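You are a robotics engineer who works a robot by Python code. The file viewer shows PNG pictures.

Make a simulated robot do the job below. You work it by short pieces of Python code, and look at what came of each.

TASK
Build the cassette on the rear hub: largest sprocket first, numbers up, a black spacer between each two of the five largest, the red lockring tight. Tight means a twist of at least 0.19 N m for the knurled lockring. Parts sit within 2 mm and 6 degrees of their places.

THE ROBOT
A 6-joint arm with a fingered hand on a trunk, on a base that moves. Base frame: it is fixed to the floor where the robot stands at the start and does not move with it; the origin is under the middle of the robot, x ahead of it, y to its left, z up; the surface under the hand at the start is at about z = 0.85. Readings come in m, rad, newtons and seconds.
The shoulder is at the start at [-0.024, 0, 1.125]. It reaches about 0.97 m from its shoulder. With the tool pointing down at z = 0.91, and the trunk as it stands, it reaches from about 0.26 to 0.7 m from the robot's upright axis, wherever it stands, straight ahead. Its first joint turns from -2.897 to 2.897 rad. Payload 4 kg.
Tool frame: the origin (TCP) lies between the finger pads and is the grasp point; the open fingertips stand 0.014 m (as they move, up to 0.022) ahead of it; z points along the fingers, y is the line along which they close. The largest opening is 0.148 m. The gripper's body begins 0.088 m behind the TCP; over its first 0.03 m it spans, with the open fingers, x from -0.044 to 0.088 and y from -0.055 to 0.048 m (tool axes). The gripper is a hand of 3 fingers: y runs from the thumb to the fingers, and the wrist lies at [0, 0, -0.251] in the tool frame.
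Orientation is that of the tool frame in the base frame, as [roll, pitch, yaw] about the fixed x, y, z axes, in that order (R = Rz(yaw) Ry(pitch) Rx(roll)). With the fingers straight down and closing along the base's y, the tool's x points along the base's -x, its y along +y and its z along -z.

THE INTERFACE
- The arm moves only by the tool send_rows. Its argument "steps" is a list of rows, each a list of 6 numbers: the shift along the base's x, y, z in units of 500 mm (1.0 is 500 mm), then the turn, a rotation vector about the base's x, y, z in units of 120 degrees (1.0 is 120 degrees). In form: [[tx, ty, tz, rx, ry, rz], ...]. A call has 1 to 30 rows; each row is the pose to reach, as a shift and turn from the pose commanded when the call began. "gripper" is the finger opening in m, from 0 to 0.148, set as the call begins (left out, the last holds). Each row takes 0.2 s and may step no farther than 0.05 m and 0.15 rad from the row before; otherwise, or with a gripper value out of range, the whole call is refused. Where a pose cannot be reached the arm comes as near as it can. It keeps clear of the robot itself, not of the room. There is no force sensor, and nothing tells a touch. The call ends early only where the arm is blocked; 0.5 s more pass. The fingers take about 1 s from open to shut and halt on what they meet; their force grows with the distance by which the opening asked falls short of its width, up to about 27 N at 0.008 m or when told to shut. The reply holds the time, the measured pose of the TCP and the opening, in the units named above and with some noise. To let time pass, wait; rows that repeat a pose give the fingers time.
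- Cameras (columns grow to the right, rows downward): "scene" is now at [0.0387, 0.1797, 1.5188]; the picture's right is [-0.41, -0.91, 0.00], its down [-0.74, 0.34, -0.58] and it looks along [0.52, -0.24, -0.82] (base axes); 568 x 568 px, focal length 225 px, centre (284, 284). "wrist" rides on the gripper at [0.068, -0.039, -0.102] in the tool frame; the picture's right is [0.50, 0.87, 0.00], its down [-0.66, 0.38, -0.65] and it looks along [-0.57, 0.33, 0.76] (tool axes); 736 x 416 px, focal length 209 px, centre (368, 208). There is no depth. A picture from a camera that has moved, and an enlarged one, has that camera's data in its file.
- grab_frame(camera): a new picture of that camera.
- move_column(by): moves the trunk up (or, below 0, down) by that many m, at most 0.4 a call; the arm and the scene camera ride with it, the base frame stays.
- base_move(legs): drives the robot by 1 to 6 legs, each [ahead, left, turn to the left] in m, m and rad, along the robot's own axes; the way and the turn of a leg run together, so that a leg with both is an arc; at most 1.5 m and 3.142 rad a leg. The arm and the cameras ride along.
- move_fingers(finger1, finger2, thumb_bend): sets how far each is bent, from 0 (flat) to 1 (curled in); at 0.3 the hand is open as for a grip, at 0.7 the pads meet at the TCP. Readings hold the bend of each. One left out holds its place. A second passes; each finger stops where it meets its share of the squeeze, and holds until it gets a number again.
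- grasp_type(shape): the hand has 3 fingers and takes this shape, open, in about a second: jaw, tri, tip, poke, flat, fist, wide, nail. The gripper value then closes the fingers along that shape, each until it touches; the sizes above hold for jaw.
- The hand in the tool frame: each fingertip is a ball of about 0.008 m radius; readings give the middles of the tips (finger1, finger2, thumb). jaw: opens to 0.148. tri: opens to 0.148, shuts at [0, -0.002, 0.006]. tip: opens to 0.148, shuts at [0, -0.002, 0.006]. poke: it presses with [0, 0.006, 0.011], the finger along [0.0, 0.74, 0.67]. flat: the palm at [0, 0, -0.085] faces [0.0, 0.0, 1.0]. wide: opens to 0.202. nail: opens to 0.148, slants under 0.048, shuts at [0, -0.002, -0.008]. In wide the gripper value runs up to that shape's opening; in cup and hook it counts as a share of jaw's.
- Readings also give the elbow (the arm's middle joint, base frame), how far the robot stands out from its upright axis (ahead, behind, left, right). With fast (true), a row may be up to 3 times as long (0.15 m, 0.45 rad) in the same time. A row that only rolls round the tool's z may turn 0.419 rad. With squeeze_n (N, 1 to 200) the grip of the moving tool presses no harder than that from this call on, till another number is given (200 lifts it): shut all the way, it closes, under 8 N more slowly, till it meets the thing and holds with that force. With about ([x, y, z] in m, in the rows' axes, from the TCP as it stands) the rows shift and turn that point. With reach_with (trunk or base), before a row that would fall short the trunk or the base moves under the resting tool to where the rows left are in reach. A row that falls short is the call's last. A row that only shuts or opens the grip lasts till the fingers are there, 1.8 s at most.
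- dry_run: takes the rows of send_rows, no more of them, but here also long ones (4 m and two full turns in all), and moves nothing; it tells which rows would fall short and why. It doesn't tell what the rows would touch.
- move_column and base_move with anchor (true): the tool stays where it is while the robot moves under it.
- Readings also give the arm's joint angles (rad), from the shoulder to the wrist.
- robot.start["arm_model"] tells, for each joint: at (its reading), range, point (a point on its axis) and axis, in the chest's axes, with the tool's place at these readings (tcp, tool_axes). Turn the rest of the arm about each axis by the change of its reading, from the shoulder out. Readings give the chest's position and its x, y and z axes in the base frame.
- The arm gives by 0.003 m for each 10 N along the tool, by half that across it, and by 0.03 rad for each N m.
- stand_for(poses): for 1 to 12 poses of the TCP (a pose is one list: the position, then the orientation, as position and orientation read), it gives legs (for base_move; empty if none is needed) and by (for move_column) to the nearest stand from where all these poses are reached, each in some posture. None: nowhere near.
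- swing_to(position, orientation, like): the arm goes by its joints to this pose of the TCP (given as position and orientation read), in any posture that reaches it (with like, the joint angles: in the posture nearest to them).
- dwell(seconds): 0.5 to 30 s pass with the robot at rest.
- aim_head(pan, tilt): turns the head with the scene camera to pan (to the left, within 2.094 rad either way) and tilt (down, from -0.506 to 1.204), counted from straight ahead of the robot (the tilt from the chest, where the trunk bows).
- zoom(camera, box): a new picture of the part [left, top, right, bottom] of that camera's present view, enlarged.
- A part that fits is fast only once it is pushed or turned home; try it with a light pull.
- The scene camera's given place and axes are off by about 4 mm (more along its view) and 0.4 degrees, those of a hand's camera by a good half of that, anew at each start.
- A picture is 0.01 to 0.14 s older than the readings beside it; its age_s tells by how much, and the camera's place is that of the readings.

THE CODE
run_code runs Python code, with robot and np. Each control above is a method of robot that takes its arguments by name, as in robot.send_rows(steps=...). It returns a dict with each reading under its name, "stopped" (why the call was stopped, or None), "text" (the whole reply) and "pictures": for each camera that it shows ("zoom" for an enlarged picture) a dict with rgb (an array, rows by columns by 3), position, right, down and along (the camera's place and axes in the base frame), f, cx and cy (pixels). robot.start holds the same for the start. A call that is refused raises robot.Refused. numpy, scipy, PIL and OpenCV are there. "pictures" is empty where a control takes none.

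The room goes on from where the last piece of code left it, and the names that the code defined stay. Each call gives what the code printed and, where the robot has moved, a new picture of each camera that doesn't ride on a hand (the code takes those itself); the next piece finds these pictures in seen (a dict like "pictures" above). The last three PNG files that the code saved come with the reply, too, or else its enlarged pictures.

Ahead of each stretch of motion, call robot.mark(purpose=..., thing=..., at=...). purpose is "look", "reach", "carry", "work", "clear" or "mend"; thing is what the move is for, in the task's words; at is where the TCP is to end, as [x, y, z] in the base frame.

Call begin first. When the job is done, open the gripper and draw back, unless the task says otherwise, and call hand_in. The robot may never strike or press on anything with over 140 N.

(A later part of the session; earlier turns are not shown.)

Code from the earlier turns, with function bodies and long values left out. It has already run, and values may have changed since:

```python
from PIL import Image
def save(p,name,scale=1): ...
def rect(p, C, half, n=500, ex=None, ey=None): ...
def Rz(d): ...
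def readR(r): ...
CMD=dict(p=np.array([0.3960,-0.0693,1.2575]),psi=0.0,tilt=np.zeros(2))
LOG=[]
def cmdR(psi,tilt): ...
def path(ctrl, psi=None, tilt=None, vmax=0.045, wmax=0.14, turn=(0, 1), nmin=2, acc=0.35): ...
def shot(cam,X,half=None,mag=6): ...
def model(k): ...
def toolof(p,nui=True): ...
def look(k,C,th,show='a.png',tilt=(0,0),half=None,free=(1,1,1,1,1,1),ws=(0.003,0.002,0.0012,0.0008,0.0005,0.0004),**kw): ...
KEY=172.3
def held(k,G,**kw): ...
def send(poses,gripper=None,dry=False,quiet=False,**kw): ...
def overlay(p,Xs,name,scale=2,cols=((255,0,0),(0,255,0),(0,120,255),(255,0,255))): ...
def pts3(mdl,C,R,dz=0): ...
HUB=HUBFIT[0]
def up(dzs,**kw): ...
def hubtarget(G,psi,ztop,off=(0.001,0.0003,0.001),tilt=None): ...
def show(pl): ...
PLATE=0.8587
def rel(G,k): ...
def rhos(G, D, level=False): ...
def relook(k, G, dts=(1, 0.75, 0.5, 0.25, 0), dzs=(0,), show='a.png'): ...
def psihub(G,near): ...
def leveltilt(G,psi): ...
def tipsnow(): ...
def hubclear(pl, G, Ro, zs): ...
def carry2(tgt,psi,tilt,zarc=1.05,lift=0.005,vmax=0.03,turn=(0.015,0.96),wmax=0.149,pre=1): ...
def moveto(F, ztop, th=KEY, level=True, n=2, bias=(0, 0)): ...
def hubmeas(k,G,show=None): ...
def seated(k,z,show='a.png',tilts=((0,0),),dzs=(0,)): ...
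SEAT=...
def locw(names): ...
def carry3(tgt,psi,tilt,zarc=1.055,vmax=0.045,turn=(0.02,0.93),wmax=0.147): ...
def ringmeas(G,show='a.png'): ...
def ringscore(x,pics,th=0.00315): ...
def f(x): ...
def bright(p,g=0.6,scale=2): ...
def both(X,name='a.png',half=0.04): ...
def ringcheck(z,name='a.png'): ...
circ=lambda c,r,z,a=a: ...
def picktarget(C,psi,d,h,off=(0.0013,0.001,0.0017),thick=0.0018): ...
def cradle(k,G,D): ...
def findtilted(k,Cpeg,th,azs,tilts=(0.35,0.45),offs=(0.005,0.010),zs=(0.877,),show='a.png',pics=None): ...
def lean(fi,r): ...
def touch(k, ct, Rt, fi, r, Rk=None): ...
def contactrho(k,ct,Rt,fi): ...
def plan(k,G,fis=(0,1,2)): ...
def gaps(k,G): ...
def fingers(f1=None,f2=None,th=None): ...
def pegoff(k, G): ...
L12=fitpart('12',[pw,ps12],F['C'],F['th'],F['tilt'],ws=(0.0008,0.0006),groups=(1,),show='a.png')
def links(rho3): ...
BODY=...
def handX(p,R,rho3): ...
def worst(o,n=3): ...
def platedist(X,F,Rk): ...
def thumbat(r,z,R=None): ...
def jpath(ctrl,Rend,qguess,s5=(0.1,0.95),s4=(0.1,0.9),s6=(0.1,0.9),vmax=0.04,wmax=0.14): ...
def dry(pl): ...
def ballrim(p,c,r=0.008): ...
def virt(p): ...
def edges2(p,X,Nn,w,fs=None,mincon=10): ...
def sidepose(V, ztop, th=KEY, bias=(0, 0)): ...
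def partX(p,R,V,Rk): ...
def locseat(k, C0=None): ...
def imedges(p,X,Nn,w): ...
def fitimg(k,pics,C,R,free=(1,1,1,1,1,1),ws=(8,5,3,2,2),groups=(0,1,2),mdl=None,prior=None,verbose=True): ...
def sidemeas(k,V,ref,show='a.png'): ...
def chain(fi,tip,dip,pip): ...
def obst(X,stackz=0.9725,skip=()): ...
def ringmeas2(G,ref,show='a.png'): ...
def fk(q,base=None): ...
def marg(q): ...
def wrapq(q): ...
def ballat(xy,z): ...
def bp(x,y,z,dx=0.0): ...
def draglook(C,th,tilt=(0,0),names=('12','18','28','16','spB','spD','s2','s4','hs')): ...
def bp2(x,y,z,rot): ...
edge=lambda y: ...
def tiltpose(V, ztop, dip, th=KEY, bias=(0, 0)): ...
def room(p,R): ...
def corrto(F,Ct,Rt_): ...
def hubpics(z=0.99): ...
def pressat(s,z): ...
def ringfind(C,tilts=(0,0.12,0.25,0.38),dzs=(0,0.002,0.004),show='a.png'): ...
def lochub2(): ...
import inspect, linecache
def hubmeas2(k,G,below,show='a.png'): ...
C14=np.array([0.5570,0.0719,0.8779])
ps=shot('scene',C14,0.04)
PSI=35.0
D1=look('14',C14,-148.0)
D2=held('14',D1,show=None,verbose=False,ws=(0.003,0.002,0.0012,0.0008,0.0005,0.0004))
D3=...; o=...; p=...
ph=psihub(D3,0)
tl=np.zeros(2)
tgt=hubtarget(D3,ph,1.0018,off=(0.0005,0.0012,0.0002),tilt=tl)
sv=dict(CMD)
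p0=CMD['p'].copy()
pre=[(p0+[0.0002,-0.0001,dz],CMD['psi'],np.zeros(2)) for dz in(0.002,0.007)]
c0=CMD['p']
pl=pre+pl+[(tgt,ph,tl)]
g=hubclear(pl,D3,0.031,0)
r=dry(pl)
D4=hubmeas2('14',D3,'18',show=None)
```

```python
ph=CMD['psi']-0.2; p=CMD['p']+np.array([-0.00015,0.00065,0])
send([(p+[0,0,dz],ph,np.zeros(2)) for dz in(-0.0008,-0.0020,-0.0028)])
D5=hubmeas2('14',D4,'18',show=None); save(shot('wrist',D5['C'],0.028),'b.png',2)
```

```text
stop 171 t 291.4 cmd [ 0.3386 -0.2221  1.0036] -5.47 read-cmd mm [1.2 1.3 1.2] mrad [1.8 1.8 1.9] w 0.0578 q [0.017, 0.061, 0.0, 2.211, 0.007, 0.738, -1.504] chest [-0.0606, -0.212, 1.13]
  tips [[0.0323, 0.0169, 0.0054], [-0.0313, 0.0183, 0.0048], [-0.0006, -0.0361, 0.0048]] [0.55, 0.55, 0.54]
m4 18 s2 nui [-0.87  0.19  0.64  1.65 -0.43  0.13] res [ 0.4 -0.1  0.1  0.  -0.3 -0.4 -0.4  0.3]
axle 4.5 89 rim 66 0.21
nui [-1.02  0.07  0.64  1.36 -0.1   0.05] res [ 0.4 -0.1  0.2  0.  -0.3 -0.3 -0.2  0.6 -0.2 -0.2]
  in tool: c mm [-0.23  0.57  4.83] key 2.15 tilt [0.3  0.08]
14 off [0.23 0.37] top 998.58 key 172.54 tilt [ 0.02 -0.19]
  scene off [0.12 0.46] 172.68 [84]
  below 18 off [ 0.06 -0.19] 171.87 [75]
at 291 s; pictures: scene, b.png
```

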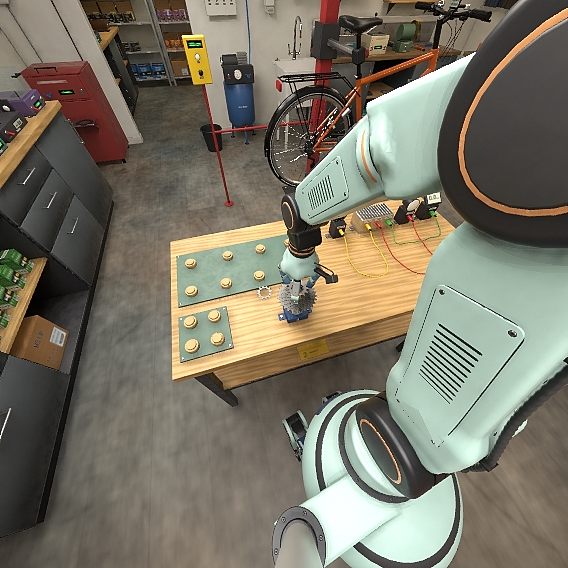

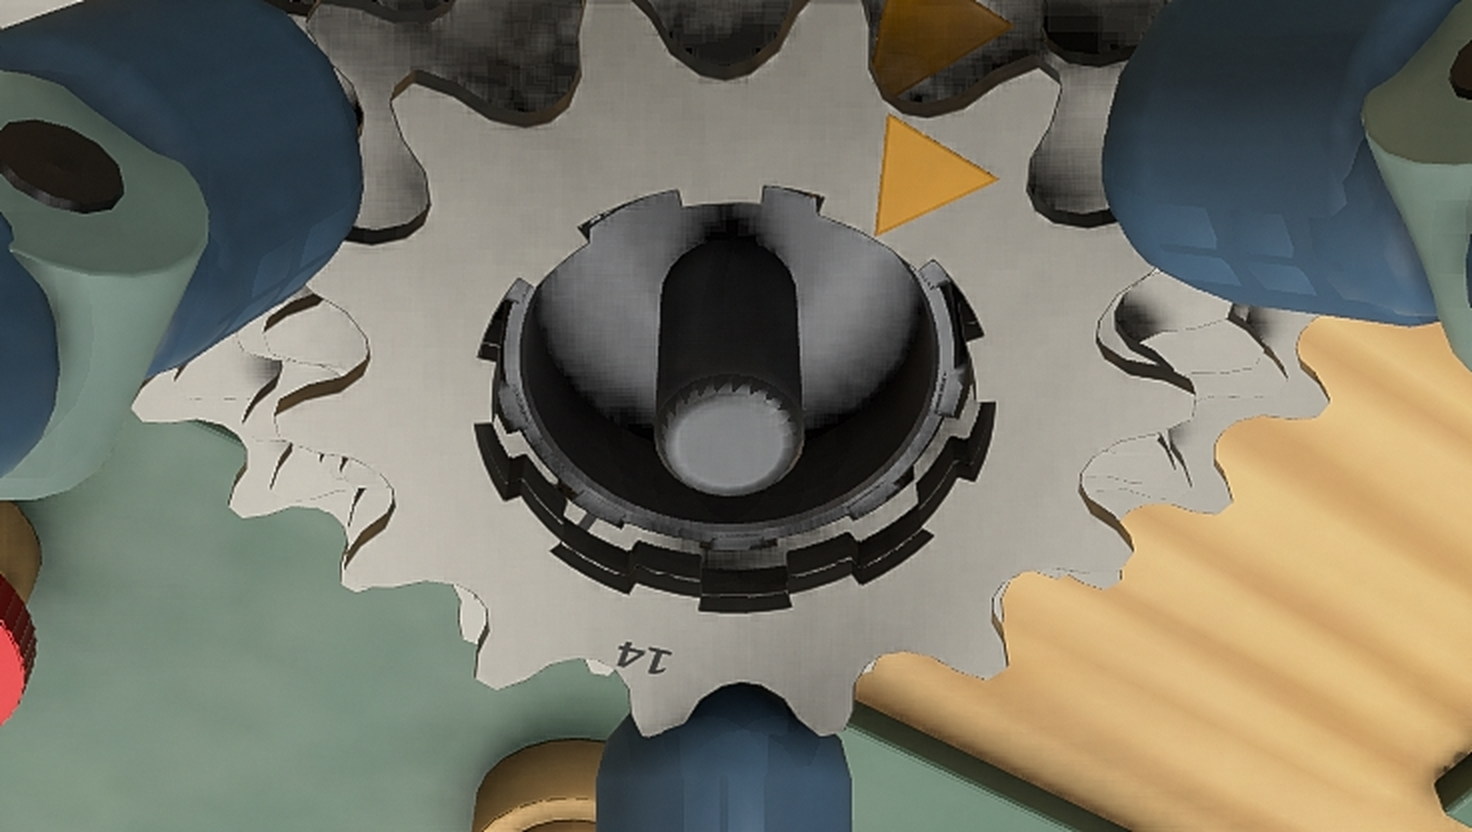

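```python
p=CMD['p']+np.array([-0.0001,-0.00028,0])
send([(p+[0,0,dz],ph,np.zeros(2)) for dz in(-0.0005,-0.0016,-0.003,-0.0046,-0.006)])
D6=hubmeas2('14',D5,'18',show=None); save(shot('wrist',D6['C'],0.028),'b.png',2)
```

```text
stop 172 t 292.8 cmd [ 0.3385 -0.2224  0.9976] -5.47 read-cmd mm [1.8 2.1 1. ] mrad [ 0.6 -0.1  1.9] w 0.0578 q [0.019, 0.073, 0.0, 2.218, 0.007, 0.717, -1.504] chest [-0.0606, -0.212, 1.13]
  tips [[0.0323, 0.0169, 0.0054], [-0.0305, 0.0177, 0.0049], [-0.0006, -0.0361, 0.0048]] [0.55, 0.55, 0.54]
12 m4 18 s2 nui [-0.54 -0.31  0.01  0.57 -0.22  0.51] res [-0.4  0.4  0.2 -0.2  0.2  0.1  0.  -0.3 -0.2 -0. ]
axle 4.54 88 rim 118 0.11
nui [-0.54 -0.52 -0.01  0.02 -0.26  0.33] res [-0.4  0.4  0.3 -0.1  0.1  0.1 -0.  -0.2 -0.2  1.1  0.  -0.9]
  in tool: c mm [-0.19  0.45  4.76] key 2.2 tilt [0.3  0.03]
14 off [0.01 0.16] top 992.42 key 172.48 tilt [ 0.05 -0.26]
  scene off [0.01 0.13] 172.53 [83]
  below 18 off [-0.06  0.02] 171.99 [75]
at 293 s; pictures: scene, b.png
```

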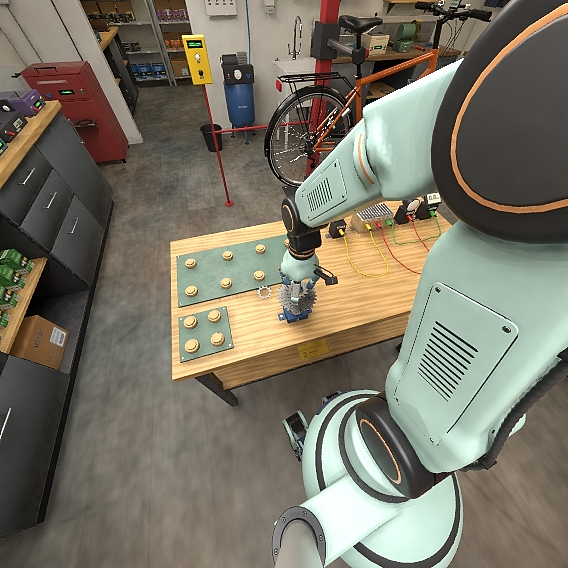

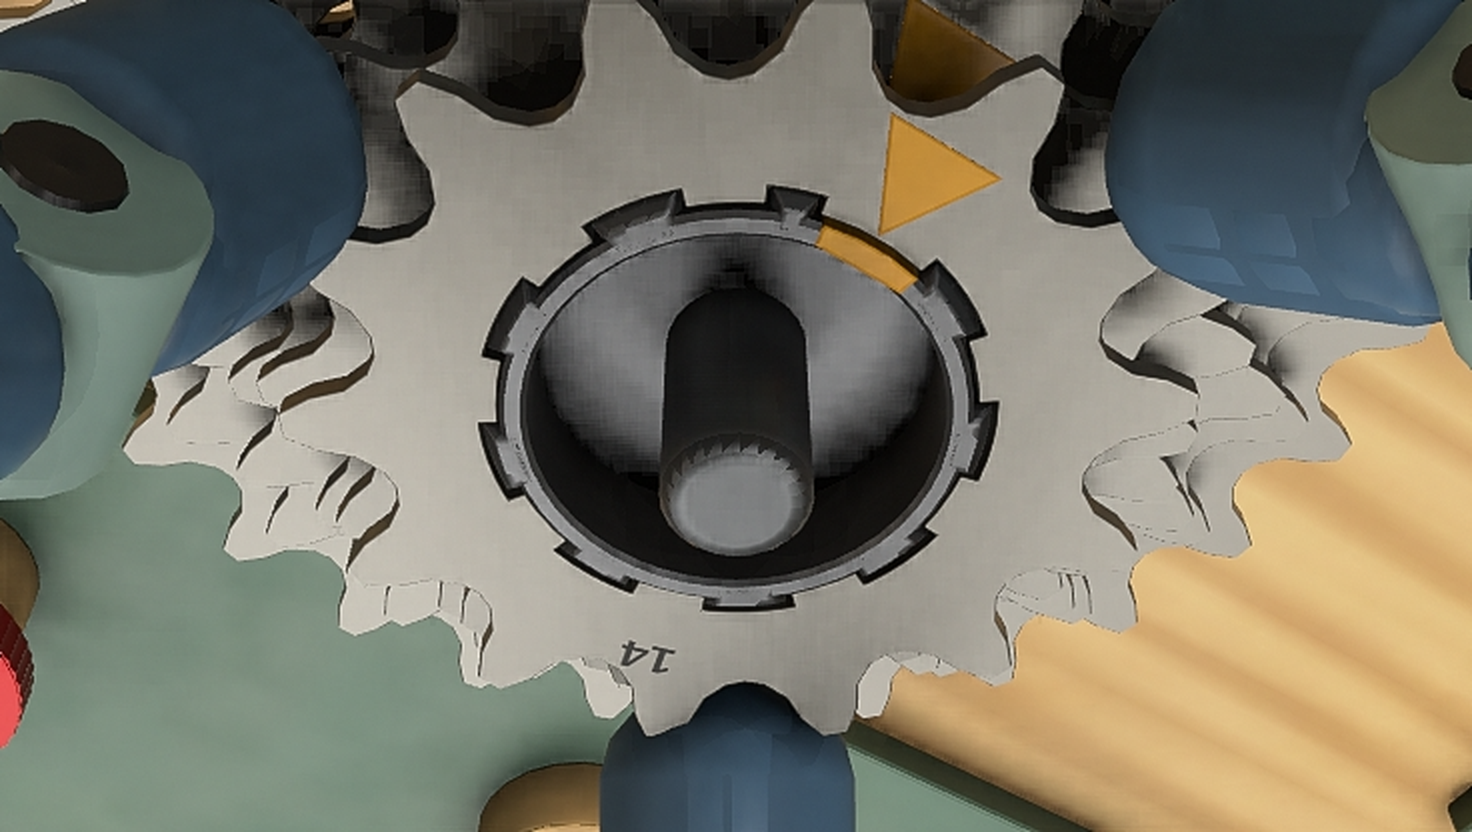

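```python
robot.mark(purpose='clear',thing='14-tooth sprocket',at=[float(x) for x in CMD['p']+[0,0,0.02]])
up([-0.0003,0.0007,0.008,0.02],gripper=0.068)
lochub2()
pw=shot('wrist',np.r_[HUB,0.9883],0.04)
Fw=fitimg('14',[pw],np.r_[HUB,0.9885],Rz(KEY),groups=(0,1),ws=(14,10,7,5,3,2)); Fr=fitimg('16',[pw],np.r_[Fw['C'][:2],0.9831],Rz(KEY),groups=(1,),ws=(6,4,3,2))
print('step',(Fw['C'][2]-Fr['C'][2])*1000); overlay(pw,[pts3(model('14'),Fw['C'],Fw['R'])],'a.png')
print(L12)
ps=shot('scene',L12['C'],0.05); save(ps,'b.png',2)
pz=shot('wrist',L12['C'],0.045); save(pz,'c.png',2)
```

```text
stop 173 t 294.7 cmd [ 0.3385 -0.2224  1.0176] -5.47 read-cmd mm [0.  1.4 0.6] mrad [ 1.6 -0.2  1.9] w 0.0682 q [0.019, 0.035, 0.0, 2.196, 0.007, 0.778, -1.504] chest [-0.0606, -0.212, 1.13]
  tips [[0.0367, 0.0199, 0.0053], [-0.0365, 0.0199, 0.0062], [-0.0001, -0.0407, 0.0048]] [0.52, 0.52, 0.52]
16 m4 18 s2 nui [ 0.   -0.33 -0.03  0.22  0.8  -0.46] res [ 0.2  0.3  0.  -0.2  0.1  0.2 -0.2 -0.2 -0.1 -0.1]
axle 4.55 90 rim 118 0.11
nui [-0.01 -0.46 -0.05 -0.08  0.83 -0.54] res [ 0.3  0.2  0.1 -0.1  0.1  0.2 -0.2 -0.1 -0.2  0.6  0.1 -0.6]
14 C [ 339.36 -220.54  988.14] th 172.21 tilt [ 0.13 -0.09] in [193] of [255] mad [0.26] sd [0.03 0.02 0.06 1.27 1.26 0.5 ]
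16 C [ 339.33 -220.52  982.95] th 172.24 tilt [ 0.26 -0.08] in [97] of [119] mad [0.21] sd [0.03 0.02 0.07 1.27 1.45 0.53]
step 5.189691785681294
{'C': array([ 0.455 , -0.1576,  0.8569]), 'th': np.float64(-94.63085752179093), 'tilt': array([-0.0195, -0.137 ]), 'R': array([[-0.0813,  0.9873, -0.1365],
       [-0.9967, -0.0794,  0.0194],
       [ 0.0084,  0.1376,  0.9904]])}
at 295 s; pictures: scene, a.png, b.png, c.png
```

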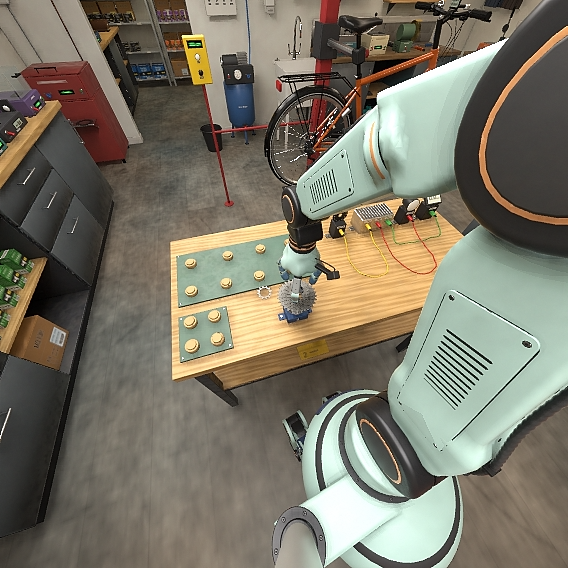

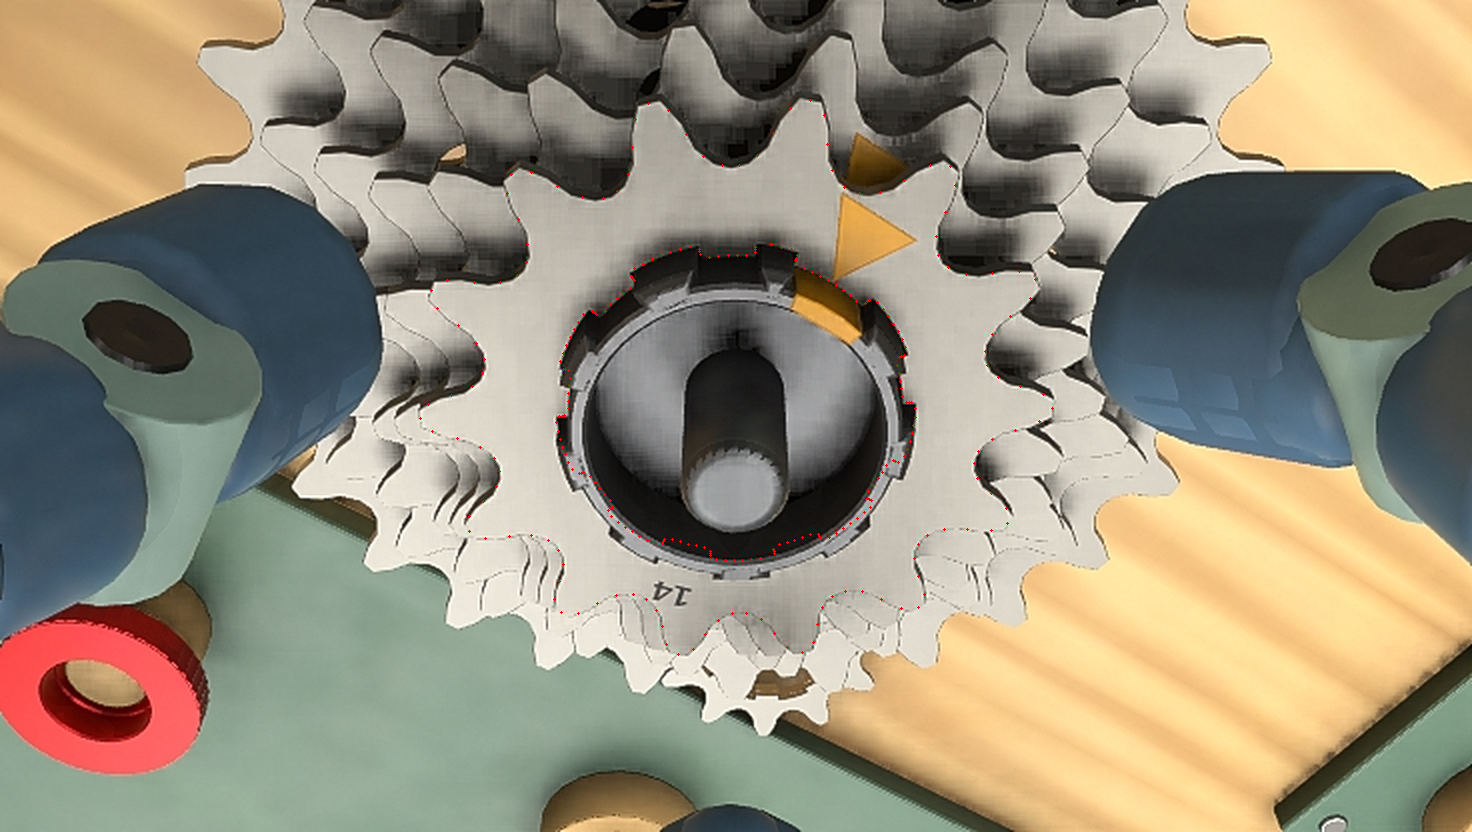

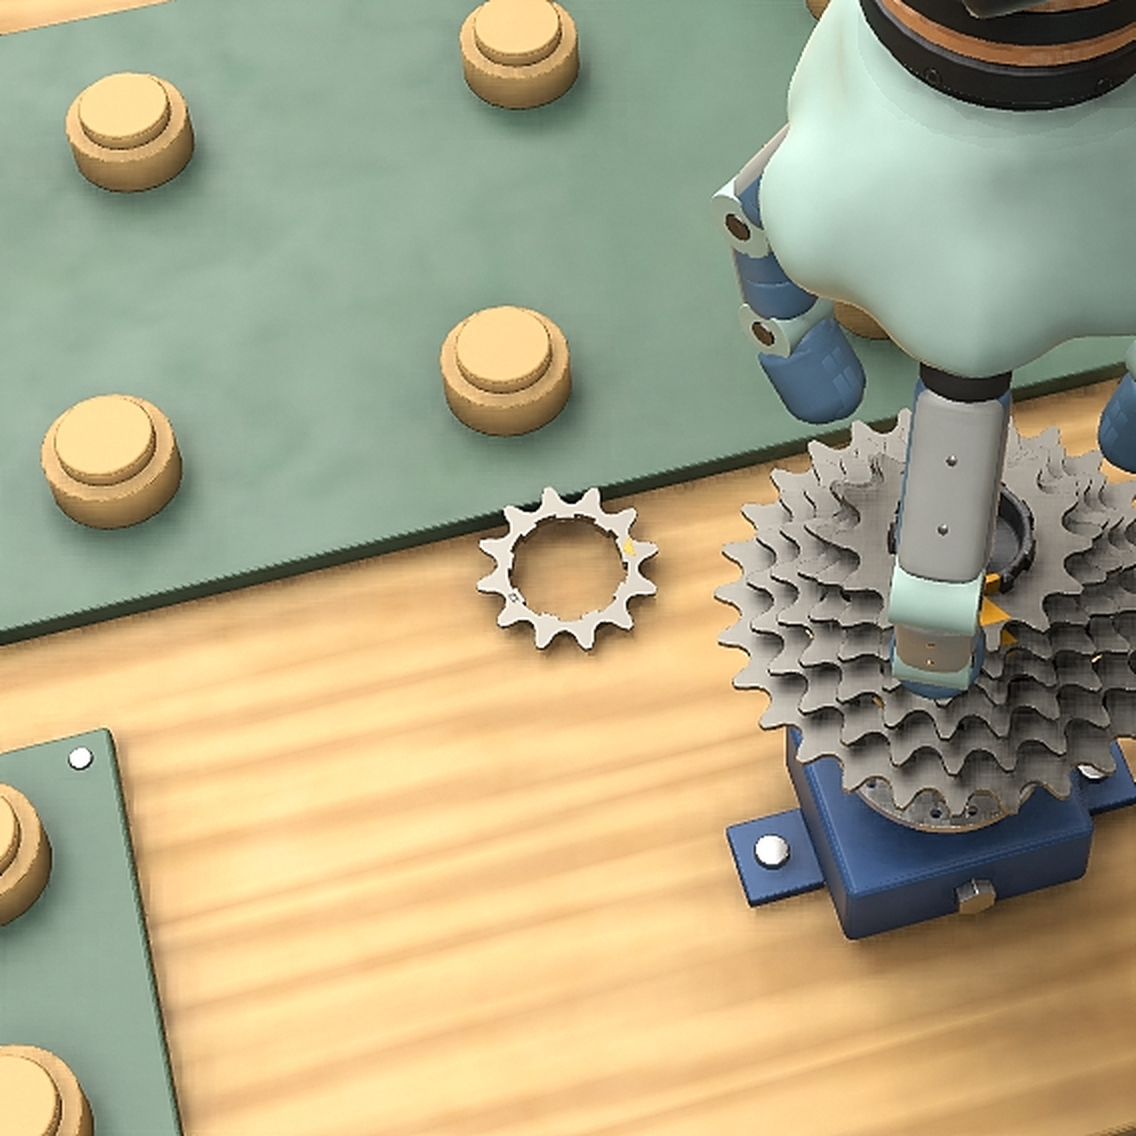

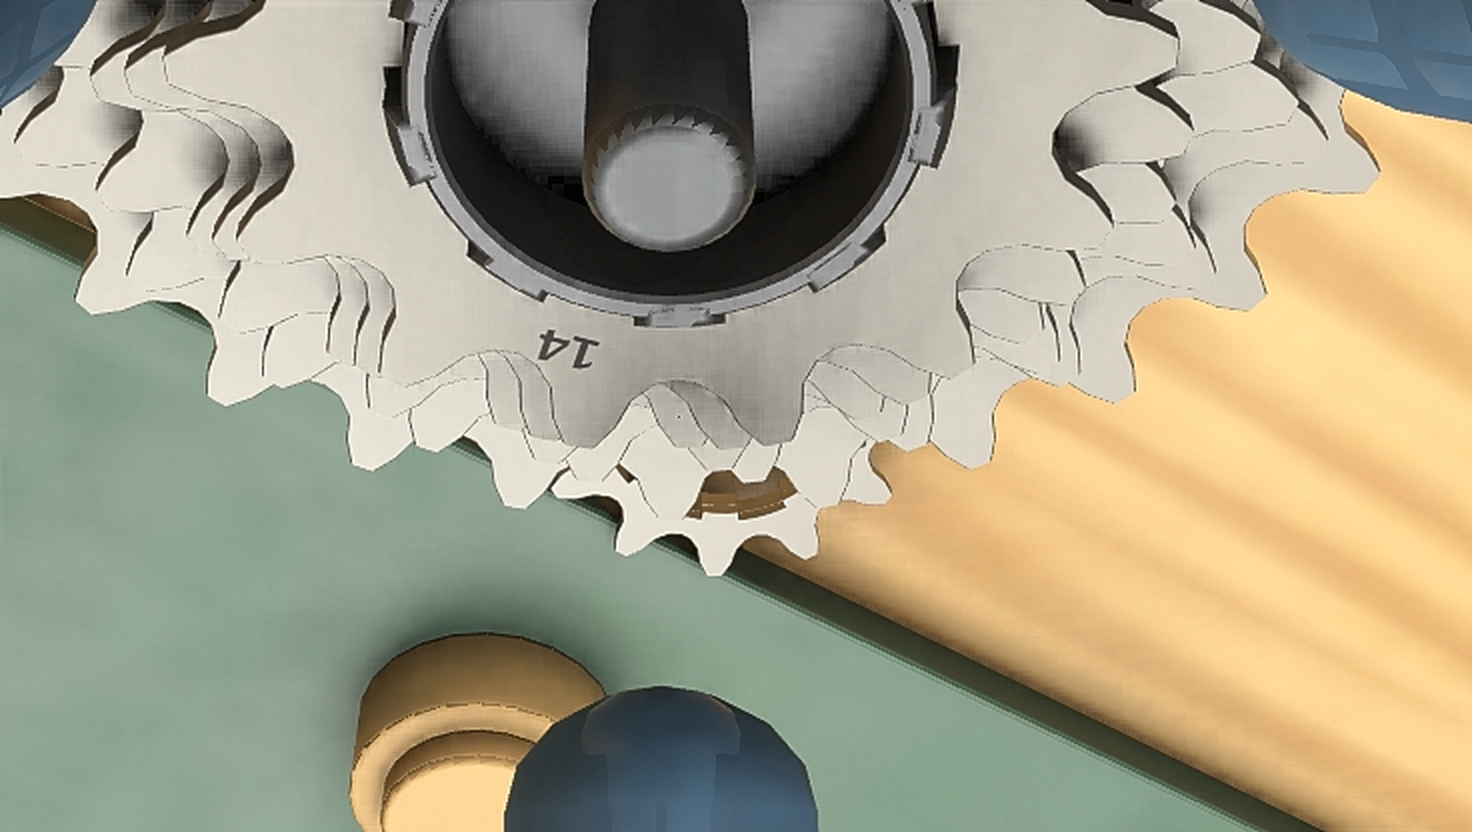

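```python
SEAT['14']=dict(C=np.array([0.33936,-0.2206,0.9882]),th=172.2,tilt=np.zeros(2))
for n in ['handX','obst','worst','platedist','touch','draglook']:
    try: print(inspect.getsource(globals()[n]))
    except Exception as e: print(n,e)
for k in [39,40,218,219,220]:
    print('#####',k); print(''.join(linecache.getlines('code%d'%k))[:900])
ps=shot('scene',L12['C'],0.04)
F=fitimg('12',[ps],L12['C'],L12['R'],free=(1,1,0,1,1,1),groups=(0,1),ws=(3,2,2))
Image.fromarray(rect(ps,np.r_[L12['C'][:2],PLATE],0.045,900)).save('a.png')
pw=shot('wrist',CMD['p']+CMD['R']@np.array([0.035,0.02,0.0]),0.02); save(pw,'b.png',1.5)
```

```text
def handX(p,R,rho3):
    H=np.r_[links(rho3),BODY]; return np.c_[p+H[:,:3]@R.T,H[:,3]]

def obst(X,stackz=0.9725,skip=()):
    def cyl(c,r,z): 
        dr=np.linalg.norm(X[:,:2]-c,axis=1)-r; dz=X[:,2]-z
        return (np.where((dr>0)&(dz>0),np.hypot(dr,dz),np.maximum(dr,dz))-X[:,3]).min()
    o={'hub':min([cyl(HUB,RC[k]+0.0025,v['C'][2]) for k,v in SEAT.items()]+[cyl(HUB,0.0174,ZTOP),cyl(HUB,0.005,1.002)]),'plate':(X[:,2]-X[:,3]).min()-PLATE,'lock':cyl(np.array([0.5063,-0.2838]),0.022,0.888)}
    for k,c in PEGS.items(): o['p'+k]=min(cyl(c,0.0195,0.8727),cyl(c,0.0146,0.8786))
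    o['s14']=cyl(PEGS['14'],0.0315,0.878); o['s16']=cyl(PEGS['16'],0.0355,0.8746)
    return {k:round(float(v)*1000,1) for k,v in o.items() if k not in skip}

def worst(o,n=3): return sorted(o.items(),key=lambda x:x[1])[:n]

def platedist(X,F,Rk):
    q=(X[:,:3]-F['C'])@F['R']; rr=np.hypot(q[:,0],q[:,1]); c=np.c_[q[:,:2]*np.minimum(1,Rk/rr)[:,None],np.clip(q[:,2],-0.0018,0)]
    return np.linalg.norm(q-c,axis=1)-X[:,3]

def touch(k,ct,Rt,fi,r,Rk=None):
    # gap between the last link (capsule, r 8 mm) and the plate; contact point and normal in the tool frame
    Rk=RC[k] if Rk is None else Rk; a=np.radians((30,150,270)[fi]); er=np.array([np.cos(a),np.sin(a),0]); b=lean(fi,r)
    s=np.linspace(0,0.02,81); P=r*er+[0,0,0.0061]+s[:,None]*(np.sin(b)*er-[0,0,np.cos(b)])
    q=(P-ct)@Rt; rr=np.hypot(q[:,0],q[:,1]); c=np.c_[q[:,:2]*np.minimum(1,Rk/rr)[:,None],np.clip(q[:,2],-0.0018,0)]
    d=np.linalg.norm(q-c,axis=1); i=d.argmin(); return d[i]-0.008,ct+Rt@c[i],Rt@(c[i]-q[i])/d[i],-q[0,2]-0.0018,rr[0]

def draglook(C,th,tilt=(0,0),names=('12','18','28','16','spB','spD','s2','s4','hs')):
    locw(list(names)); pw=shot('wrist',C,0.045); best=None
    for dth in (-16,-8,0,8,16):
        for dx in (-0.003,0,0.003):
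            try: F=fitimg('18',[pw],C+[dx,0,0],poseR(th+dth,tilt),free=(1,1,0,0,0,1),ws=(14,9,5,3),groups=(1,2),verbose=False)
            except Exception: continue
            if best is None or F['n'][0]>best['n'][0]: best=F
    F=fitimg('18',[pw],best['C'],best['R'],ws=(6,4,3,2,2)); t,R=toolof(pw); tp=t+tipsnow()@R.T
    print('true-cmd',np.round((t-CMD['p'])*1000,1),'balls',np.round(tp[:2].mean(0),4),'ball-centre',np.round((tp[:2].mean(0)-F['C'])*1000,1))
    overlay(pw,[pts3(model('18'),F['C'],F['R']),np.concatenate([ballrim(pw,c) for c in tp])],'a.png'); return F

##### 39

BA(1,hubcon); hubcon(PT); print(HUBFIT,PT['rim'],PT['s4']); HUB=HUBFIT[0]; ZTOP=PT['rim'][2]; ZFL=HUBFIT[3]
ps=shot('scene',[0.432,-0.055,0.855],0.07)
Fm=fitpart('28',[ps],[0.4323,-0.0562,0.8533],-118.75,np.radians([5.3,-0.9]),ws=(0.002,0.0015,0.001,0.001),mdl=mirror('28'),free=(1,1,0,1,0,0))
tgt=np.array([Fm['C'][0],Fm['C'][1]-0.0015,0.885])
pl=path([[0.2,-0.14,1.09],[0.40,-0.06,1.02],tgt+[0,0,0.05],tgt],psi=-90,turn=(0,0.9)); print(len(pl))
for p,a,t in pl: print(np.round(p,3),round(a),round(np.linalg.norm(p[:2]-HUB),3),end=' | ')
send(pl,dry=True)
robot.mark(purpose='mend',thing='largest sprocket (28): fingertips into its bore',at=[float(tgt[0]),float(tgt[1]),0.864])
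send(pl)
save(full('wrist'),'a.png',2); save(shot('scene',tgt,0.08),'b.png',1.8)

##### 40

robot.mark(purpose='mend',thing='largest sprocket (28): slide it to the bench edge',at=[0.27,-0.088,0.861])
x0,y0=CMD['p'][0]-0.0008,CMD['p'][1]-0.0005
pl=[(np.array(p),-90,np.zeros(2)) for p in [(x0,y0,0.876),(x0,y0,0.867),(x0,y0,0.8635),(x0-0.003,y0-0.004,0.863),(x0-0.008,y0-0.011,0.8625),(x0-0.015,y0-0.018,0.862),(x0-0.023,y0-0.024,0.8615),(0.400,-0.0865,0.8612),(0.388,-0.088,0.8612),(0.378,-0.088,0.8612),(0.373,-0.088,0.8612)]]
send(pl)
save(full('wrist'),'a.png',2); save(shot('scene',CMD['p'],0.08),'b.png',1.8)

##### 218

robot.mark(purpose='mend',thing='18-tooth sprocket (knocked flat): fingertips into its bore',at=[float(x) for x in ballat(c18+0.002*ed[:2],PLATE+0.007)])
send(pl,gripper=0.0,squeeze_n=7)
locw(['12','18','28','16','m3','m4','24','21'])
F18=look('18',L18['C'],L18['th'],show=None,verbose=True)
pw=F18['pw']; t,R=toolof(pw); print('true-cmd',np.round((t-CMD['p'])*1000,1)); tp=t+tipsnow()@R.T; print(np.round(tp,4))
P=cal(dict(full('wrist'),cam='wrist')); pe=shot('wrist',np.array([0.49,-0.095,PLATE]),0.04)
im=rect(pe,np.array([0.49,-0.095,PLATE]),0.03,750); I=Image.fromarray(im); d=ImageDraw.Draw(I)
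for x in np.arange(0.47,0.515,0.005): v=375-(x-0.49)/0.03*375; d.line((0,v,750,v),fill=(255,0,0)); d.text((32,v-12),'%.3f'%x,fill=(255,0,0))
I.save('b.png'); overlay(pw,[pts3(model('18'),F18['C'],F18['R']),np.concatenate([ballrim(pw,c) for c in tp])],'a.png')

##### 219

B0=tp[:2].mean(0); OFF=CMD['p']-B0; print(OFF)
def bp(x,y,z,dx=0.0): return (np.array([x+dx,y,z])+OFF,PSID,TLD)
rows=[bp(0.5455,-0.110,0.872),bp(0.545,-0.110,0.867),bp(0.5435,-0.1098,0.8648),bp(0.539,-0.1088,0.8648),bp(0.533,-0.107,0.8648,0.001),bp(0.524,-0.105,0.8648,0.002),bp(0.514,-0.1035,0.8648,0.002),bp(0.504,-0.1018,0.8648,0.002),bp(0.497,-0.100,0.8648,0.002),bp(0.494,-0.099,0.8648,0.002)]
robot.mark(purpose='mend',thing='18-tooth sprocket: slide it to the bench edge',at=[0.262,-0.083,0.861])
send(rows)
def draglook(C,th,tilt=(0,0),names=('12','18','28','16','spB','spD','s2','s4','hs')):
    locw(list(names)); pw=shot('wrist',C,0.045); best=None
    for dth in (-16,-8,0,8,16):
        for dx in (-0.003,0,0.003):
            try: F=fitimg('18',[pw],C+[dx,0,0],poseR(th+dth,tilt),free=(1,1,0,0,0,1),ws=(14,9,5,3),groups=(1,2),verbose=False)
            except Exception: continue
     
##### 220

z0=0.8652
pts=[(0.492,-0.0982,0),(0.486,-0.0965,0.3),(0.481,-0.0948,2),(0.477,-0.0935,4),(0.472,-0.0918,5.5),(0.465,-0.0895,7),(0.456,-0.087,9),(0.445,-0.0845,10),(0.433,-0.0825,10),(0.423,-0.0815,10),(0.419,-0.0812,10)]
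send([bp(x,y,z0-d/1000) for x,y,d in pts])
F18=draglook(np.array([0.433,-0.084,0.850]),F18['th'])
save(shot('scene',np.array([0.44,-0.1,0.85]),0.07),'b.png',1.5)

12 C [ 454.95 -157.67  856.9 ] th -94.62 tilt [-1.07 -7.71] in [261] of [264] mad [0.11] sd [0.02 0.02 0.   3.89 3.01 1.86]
at 295 s; pictures: a.png, b.png
```

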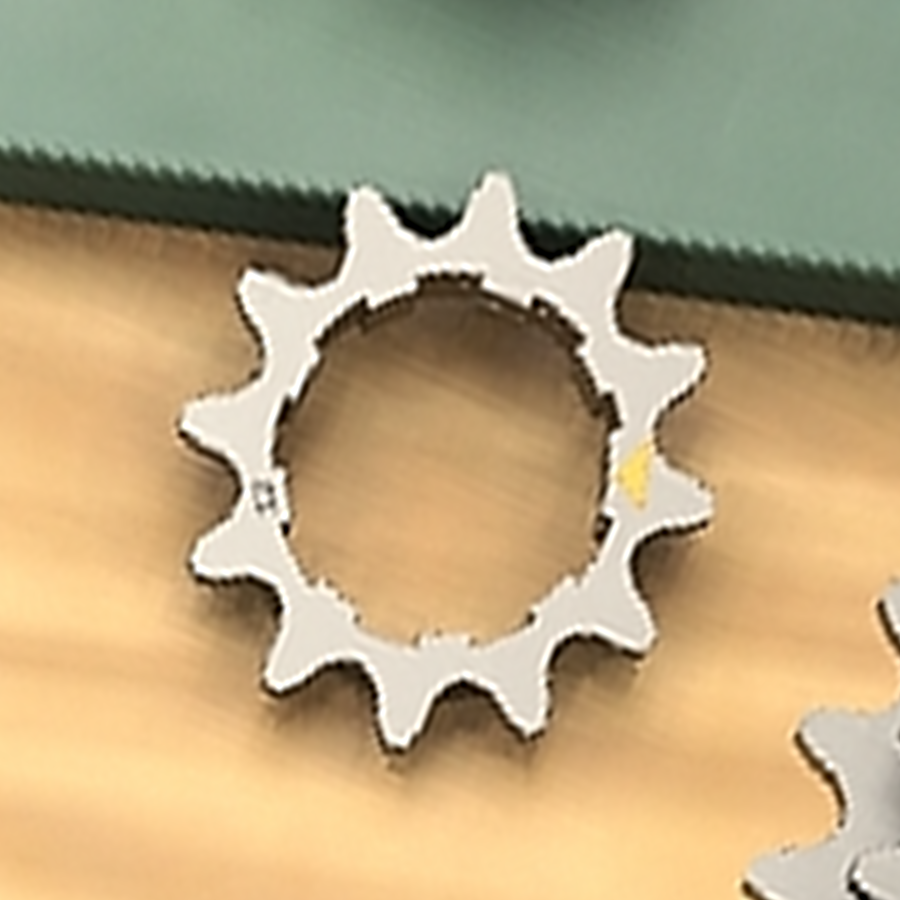

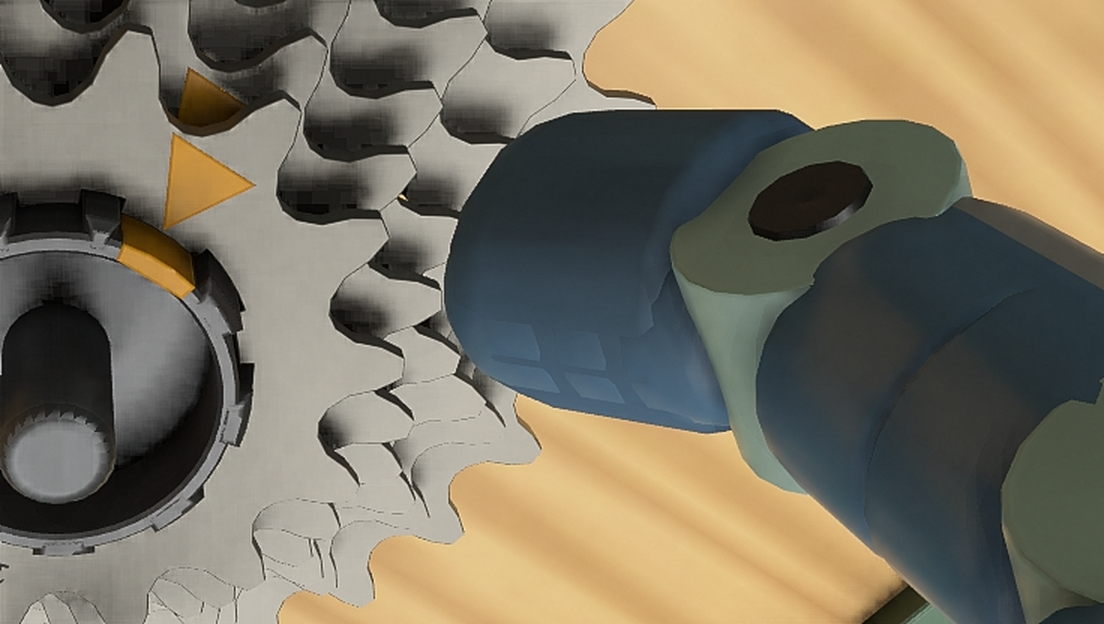

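```python
print(LOG[0][0])
for st,c,r in LOG:
    if 130<=st<=140 or st<=20 or 41<=st<=47:
        R=readR(r); tp=np.array(r['position'])+np.array(r['fingertips'])@R.T
        print(st,r['t'],np.round(c['p'],4),'r-c',np.round((np.array(r['position'])-c['p'])*1000,1),'w',r['width'],'tips z',np.round(tp[:,2]*1000,1),'x',np.round(tp[:,0],3),np.round(np.array(r['fingertips'])[:,2]*1000,1))
print(np.round(BODY*1000))
print([np.round(np.degrees([lean(0,r),lean(2,r)])) for r in (0.008,0.02,0.0325,0.04,0.06)])
```

```text
2
2 4.4 [ 0.6651 -0.0901  0.945 ] r-c [-0.8  2.7 -0.9] w 0.1295 tips z [937.6 938.2 938. ] x [0.624 0.738 0.631] [6.5 5.8 6.2]
3 5.6 [ 0.6678 -0.0903  0.8797] r-c [-0.2 -0.7 -2. ] w 0.1295 tips z [871.2 871.8 871.5] x [0.63  0.742 0.631] [6.5 5.8 6.2]
4 6.7 [ 0.6672 -0.0883  0.8792] r-c [-0.5 -0.4 -1. ] w 0.1134 tips z [872.1 872.6 872.1] x [0.634 0.731 0.634] [6.1 5.5 6.1]
5 12.4 [ 0.3394 -0.2198  1.0035] r-c [ 0.  -0.4 11.5] w 0.0 tips z [1008.2 1011.  1009.6] x [0.346 0.335 0.342] [6.9 4.  5.3]
6 13.9 [ 0.315 -0.215  1.07 ] r-c [1.5 1.1 0.3] w 0.0 tips z [1063.8 1063.2 1065. ] x [0.322 0.312 0.319] [6.5 7.1 5.3]
7 16.2 [ 0.0426 -0.3246  1.07  ] r-c [0.5 0.6 1.1] w 0.0 tips z [1064.6 1064.  1065.8] x [0.048 0.038 0.046] [6.5 7.1 5.3]
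8 20.2 [ 0.4331 -0.0576  0.885 ] r-c [ 0.9  0.7 -0.4] w 0.0 tips z [878.1 877.5 879.3] x [0.436 0.436 0.426] [6.5 7.1 5.3]
9 22.8 [ 0.373  -0.088   0.8612] r-c [2.1 1.3 5.1] w 0.0 tips z [859.3 859.9 860.5] x [0.378 0.377 0.368] [7.  6.4 5.8]
10 25.0 [ 0.2695 -0.088   0.863 ] r-c [0.1 1.9 3.8] w 0.0 tips z [859.8 860.4 861. ] x [0.272 0.272 0.263] [7.  6.4 5.8]
11 26.4 [ 0.2695 -0.088   0.97  ] r-c [-0.2  2.8  1. ] w 0.0 tips z [964.4 964.6 965.2] x [0.271 0.271 0.263] [6.6 6.4 5.8]
12 30.2 [ 0.1945 -0.0754  0.8527] r-c [0.2 0.7 0.4] w 0.0405 tips z [866.1 866.6 825.2] x [0.206 0.199 0.196] [6.5 6.2 5.4]
13 31.5 [ 0.2351 -0.0811  0.8534] r-c [1.5 0.3 2.3] w 0.0405 tips z [868.8 869.1 827.8] x [0.248 0.241 0.238] [6.5 6.2 5.4]
14 33.8 [ 0.2351 -0.0811  0.8534] r-c [1.2 0.5 2.2] w 0.0024 tips z [858.5 858.8 846.3] x [0.242 0.241 0.24 ] [5.  5.  5.3]
15 35.1 [ 0.2351 -0.0811  0.8654] r-c [-0.2  1.6  0.5] w 0.0026 tips z [868.8 867.6 856.6] x [0.241 0.239 0.239] [5.  4.7 5.3]
16 36.4 [ 0.2381 -0.0811  0.8934] r-c [0.4 0.2 0.8] w 0.0027 tips z [897.1 895.9 884.8] x [0.245 0.243 0.243] [5.  4.7 5.3]
17 37.9 [ 0.2381 -0.0811  0.8934] r-c [0.5 0.2 0.7] w 0.0027 tips z [897.  895.8 884.7] x [0.245 0.243 0.243] [5.  4.7 5.3]
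18 44.1 [ 0.3067 -0.2457  1.0154] r-c [-0.4  0.9  0. ] w 0.0029 tips z [1012.3 1013.4 1024. ] x [0.313 0.307 0.31 ] [5.  4.7 4.7]
19 45.4 [ 0.3055 -0.2465  0.9957] r-c [0.2 0.5 1.2] w 0.0029 tips z [ 993.3  994.6 1005.2] x [0.313 0.306 0.31 ] [5.  4.7 4.7]
20 47.3 [ 0.3049 -0.2475  0.9857] r-c [0.5 1.  0.6] w 0.0029 tips z [982.7 984.  994.6] x [0.312 0.306 0.309] [5.  4.7 4.7]
41 88.9 [ 0.6276 -0.3466  0.8744] r-c [1.3 1.  1.4] w 0.1226 tips z [869.6 870.3 869.8] x [0.696 0.612 0.579] [6.3 5.5 5.9]
42 89.4 [ 0.627  -0.349   0.8729] r-c [1.8 1.7 0.4] w 0.1226 tips z [867.1 867.8 867.4] x [0.696 0.612 0.579] [6.3 5.5 5.9]
43 90.7 [ 0.627  -0.349   0.8729] r-c [1.9 2.  0.6] w 0.1 tips z [867.6 867.8 867.3] x [0.69  0.614 0.581] [6.  5.7 6.2]
44 91.4 [ 0.627  -0.349   0.8733] r-c [1.5 1.1 0.3] w 0.0968 tips z [867.6 868.7 867.9] x [0.689 0.614 0.583] [6.1 4.9 5.7]
45 92.3 [ 0.627  -0.349   0.8733] r-c [1.4 1.1 0.6] w 0.0959 tips z [867.7 867.2 867.5] x [0.691 0.617 0.583] [6.3 6.7 6.4]
46 92.8 [ 0.627  -0.349   0.8733] r-c [1.4 1.1 0.6] w 0.096 tips z [867.7 867.2 867.5] x [0.691 0.617 0.583] [6.3 6.7 6.4]
47 93.3 [ 0.627  -0.349   0.8733] r-c [1.4 1.1 0.6] w 0.096 tips z [867.7 867.2 867.5] x [0.691 0.617 0.583] [6.3 6.7 6.4]
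130 212.7 [ 0.5424 -0.1099  0.884 ] r-c [ 3.3 -0.4  1.4] w 0.0001 tips z [877.6 877.8 882.7] x [0.546 0.544 0.536] [7.3 7.2 6.6]
131 215.1 [ 0.4929 -0.0996  0.872 ] r-c [ 3.5 -0.6  4. ] w 0.0001 tips z [869.2 868.4 873.2] x [0.498 0.495 0.487] [6.  7.1 6.6]
132 217.5 [ 0.4159 -0.0818  0.8624] r-c [ 1.7 -0.3  4.5] w 0.0001 tips z [860.1 860.3 863.6] x [0.419 0.417 0.407] [6.  5.9 7.4]
133 220.0 [ 0.264  -0.0832  0.8642] r-c [ 2.3 -0.3  3.3] w 0.0001 tips z [860.7 860.2 864.2] x [0.265 0.268 0.256] [6.  6.8 7.4]
134 221.8 [ 0.264  -0.0827  0.9192] r-c [0.5 1.4 2.3] w 0.0001 tips z [914.7 914.2 918.4] x [0.263 0.266 0.255] [6.  6.8 6.7]
135 224.1 [ 0.0206 -0.2315  0.9192] r-c [0.7 0.7 1.1] w 0.0001 tips z [913.5 913.  917.2] x [0.02  0.023 0.012] [6.  6.8 6.7]
136 229.6 [ 0.2061 -0.0668  0.8469] r-c [0.1 1.3 2.8] w 0.0318 tips z [837.3 837.3 874.1] x [0.207 0.216 0.212] [5.6 5.9 5.7]
137 230.8 [ 0.2396 -0.074   0.8463] r-c [2.9 1.  0.1] w 0.0318 tips z [833.9 834.  870.8] x [0.243 0.252 0.249] [5.6 5.9 5.7]
138 232.2 [ 0.2391 -0.0742  0.8475] r-c [ 2.   0.7 -0.2] w 0.0013 tips z [843.6 842.9 858.7] x [0.246 0.249 0.247] [6.3 6.4 5.7]
139 233.4 [ 0.2391 -0.0742  0.8675] r-c [ 2.4 -0.2 -0.2] w 0.0022 tips z [864.4 863.8 876.6] x [0.244 0.246 0.247] [3.4 3.8 5.3]
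140 237.2 [ 0.3172 -0.2448  1.0133] r-c [ 0.3 -1.1 -0.3] w 0.0018 tips z [1009.6 1009.4 1022. ] x [0.321 0.317 0.322] [3.3 3.8 5.3]
[[  45.    0.  -95.    8.]
 [  45.    0. -130.    8.]
 [  45.    0. -180.    8.]
 [  45.    0. -250.    8.]
 [  39.   22.  -95.    8.]
 [  39.   22. -130.    8.]
 [  39.   22. -180.    8.]
 [  39.   22. -250.    8.]
 [  23.   39.  -95.    8.]
 [  23.   39. -130.    8.]
 [  23.   39. -180.    8.]
 [  23.   39. -250.    8.]
 [   0.   45.  -95.    8.]
 [   0.   45. -130.    8.]
 [   0.   45. -180.    8.]
 [   0.   45. -250.    8.]
 [ -22.   39.  -95.    8.]
 [ -22.   39. -130.    8.]
 [ -22.   39. -180.    8.]
 [ -22.   39. -250.    8.]
 [ -39.   23.  -95.    8.]
 [ -39.   23. -130.    8.]
 [ -39.   23. -180.    8.]
 [ -39.   23. -250.    8.]
 [ -45.    0.  -95.    8.]
 [ -45.    0. -130.    8.]
 [ -45.    0. -180.    8.]
 [ -45.    0. -250.    8.]
 [ -39.  -22.  -95.    8.]
 [ -39.  -22. -130.    8.]
 [ -39.  -22. -180.    8.]
 [ -39.  -22. -250.    8.]
 [ -23.  -39.  -95.    8.]
 [ -23.  -39. -130.    8.]
 [ -23.  -39. -180.    8.]
 [ -23.  -39. -250.    8.]
 [  -0.  -45.  -95.    8.]
 [  -0.  -45. -130.    8.]
 [  -0.  -45. -180.    8.]
 [  -0.  -45. -250.    8.]
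 [  22.  -39.  -95.    8.]
 [  22.  -39. -130.    8.]
 [  22.  -39. -180.    8.]
 [  22.  -39. -250.    8.]
 [  39.  -23.  -95.    8.]
 [  39.  -23. -130.    8.]
 [  39.  -23. -180.    8.]
 [  39.  -23. -250.    8.]
 [  45.   -0.  -95.    8.]
 [  45.   -0. -130.    8.]
 [  45.   -0. -180.    8.]
 [  45.   -0. -250.    8.]
 [  68.  -39. -104.   24.]
 [  60.  -35. -140.   15.]]
[array([50., 31.]), array([50., 31.]), array([43., 22.]), array([37., 17.]), array([22.,  4.])]
at 295 s; pictures: none, as the robot has not moved
```

```python
SK=('plate','s14','s16')
PSI=-98.4; c0=CMD['p']; OFFT=np.array([0.0010,0.0010,0.0006])
c12=np.array([0.45495,-0.1577]); tgt=np.r_[c12,0.8760]-OFFT
pl=path([c0+[0.004,0.004,0.02],[0.39,-0.18,1.04],[0.452,-0.150,1.0],[0.455,-0.156,0.94],tgt+[0,0,0.02],tgt],psi=PSI,turn=(0.03,0.72),vmax=0.04)
for i,(p,a,t) in enumerate(pl):
    rho=max(0.008,0.042-0.012*i)
    print(np.round(p,4),round(a),worst(obst(handX(p,cmdR(a,t),[rho]*3),skip=SK),2),worst(obst(handX(p,cmdR(a,t),[0.042]*3),skip=SK),1))
print(dry(pl))
for q in [(0.454,-0.158,0.866),(0.445,-0.152,0.866),(0.43,-0.135,0.866),(0.43,-0.135,0.852),(0.43,-0.135,0.9)]:
    print(q,[worst(obst(handX(np.array(q),cmdR(PSI,(0,0)),[r]*3),skip=SK),1) for r in(0.008,0.04,0.082)])
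```

```text
[ 0.3441 -0.2175  1.0285] -7 [('hub', 27.0), ('lock', 176.7)] [('hub', 27.0)]
[ 0.3558 -0.2081  1.0347] -13 [('hub', 22.3), ('lock', 181.0)] [('hub', 28.1)]
[ 0.3692 -0.198   1.0359] -21 [('hub', 25.7), ('lock', 182.2)] [('hub', 24.8)]
[ 0.3809 -0.1897  1.0345] -28 [('hub', 34.4), ('lock', 180.9)] [('hub', 23.6)]
[ 0.3917 -0.1825  1.0318] -36 [('hub', 37.7), ('p12', 174.0)] [('hub', 24.9)]
[ 0.402  -0.1761  1.0281] -44 [('hub', 42.8), ('p12', 165.9)] [('hub', 26.2)]
[ 0.4119 -0.1705  1.0233] -52 [('hub', 47.6), ('p12', 157.1)] [('hub', 24.8)]
[ 0.4214 -0.1654  1.0174] -59 [('hub', 50.3), ('p12', 147.3)] [('hub', 26.8)]
[ 0.4306 -0.1609  1.0101] -67 [('hub', 51.1), ('p12', 136.6)] [('hub', 30.7)]
[ 0.4392 -0.1571  1.0008] -75 [('hub', 51.9), ('p12', 124.7)] [('hub', 30.0)]
[ 0.4465 -0.1546  0.9888] -83 [('hub', 50.4), ('p12', 111.1)] [('hub', 28.2)]
[ 0.4515 -0.1537  0.973 ] -90 [('hub', 47.1), ('p12', 95.4)] [('hub', 29.8)]
[ 0.454  -0.1547  0.9506] -98 [('hub', 42.5), ('p12', 76.1)] [('hub', 30.2)]
[ 0.4542 -0.1575  0.9122] -98 [('hub', 32.4), ('p12', 49.1)] [('hub', 24.0)]
[ 0.454  -0.1586  0.887 ] -98 [('hub', 25.0), ('p12', 35.6)] [('hub', 23.1)]
[ 0.454  -0.1587  0.8754] -98 [('hub', 19.6), ('p12', 31.6)] [('hub', 19.6)]
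every row is in reach
(0.454, -0.158, 0.866) [[('hub', 18.9)], [('hub', 18.9)], [('hub', 13.1)]]
(0.445, -0.152, 0.866) [[('hub', 15.0)], [('hub', 15.0)], [('hub', 15.0)]]
(0.43, -0.135, 0.866) [[('hub', 13.2)], [('hub', 13.2)], [('hub', 13.2)]]
(0.43, -0.135, 0.852) [[('hub', 13.2)], [('hub', 13.2)], [('hub', 13.2)]]
(0.43, -0.135, 0.9) [[('hub', 30.9)], [('hub', 30.8)], [('hub', 27.8)]]
at 295 s; pictures: scene
```

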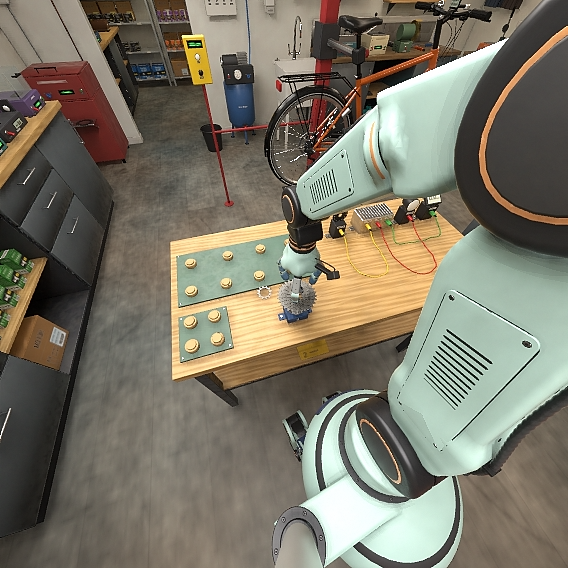

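```python
robot.mark(purpose='mend',thing='12-tooth sprocket (knocked off its peg earlier): fingertips into its bore',at=[0.454,-0.1587,0.866])
send(pl,gripper=0.0,squeeze_n=9)
locw(['12','18','28','16','spB','spD','s2','s4','hs'])
pw=shot('wrist',L12['C'],0.04)
E1=fitimg('12',[pw],L12['C'],L12['R'],groups=(0,1),ws=(10,7,5,3,2)); t,R=toolof(pw); tp=t+tipsnow()@R.T
print('true-cmd',np.round((t-CMD['p'])*1000,1),'tips',np.round(tp,4))
overlay(pw,[pts3(model('12'),E1['C'],E1['R']),np.concatenate([ballrim(pw,c) for c in tp])],'a.png')
save(shot('scene',L12['C']+[0,0,0.03],0.06),'b.png',2)
```

```text
stop 174 t 298.4 cmd [ 0.454  -0.1587  0.8754] -98.4 read-cmd mm [0.7 2.5 1.1] mrad [ 0.1  0.6 -1.2] w 0.0 q [-0.122, 0.545, 0.0, 1.878, -0.03, 0.585, 0.288] chest [-0.0607, -0.2119, 1.13]
  tips [[0.006, 0.0041, 0.0065], [-0.0055, 0.004, 0.0071], [-0.0006, -0.0055, 0.0058]] [0.7, 0.7, 0.7]
18 13.83 hs 4.37 nui [ 0.18 -0.31 -1.31  1.61  1.33 -0.14] res [ 0.3 -0.1 -0.1 -0. ]
12 C [ 454.86 -157.72  856.74] th -94.55 tilt [-0.94 -7.86] in [57] of [75] mad [0.3] sd [0.03 0.07 0.12 3.42 2.48 1.13]
true-cmd [-0.3  3.   0.4] tips [[ 0.4586 -0.1503  0.8693]
 [ 0.4569 -0.1617  0.8687]
 [ 0.4482 -0.1554  0.87  ]]
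at 298 s; pictures: scene, a.png, b.png
```

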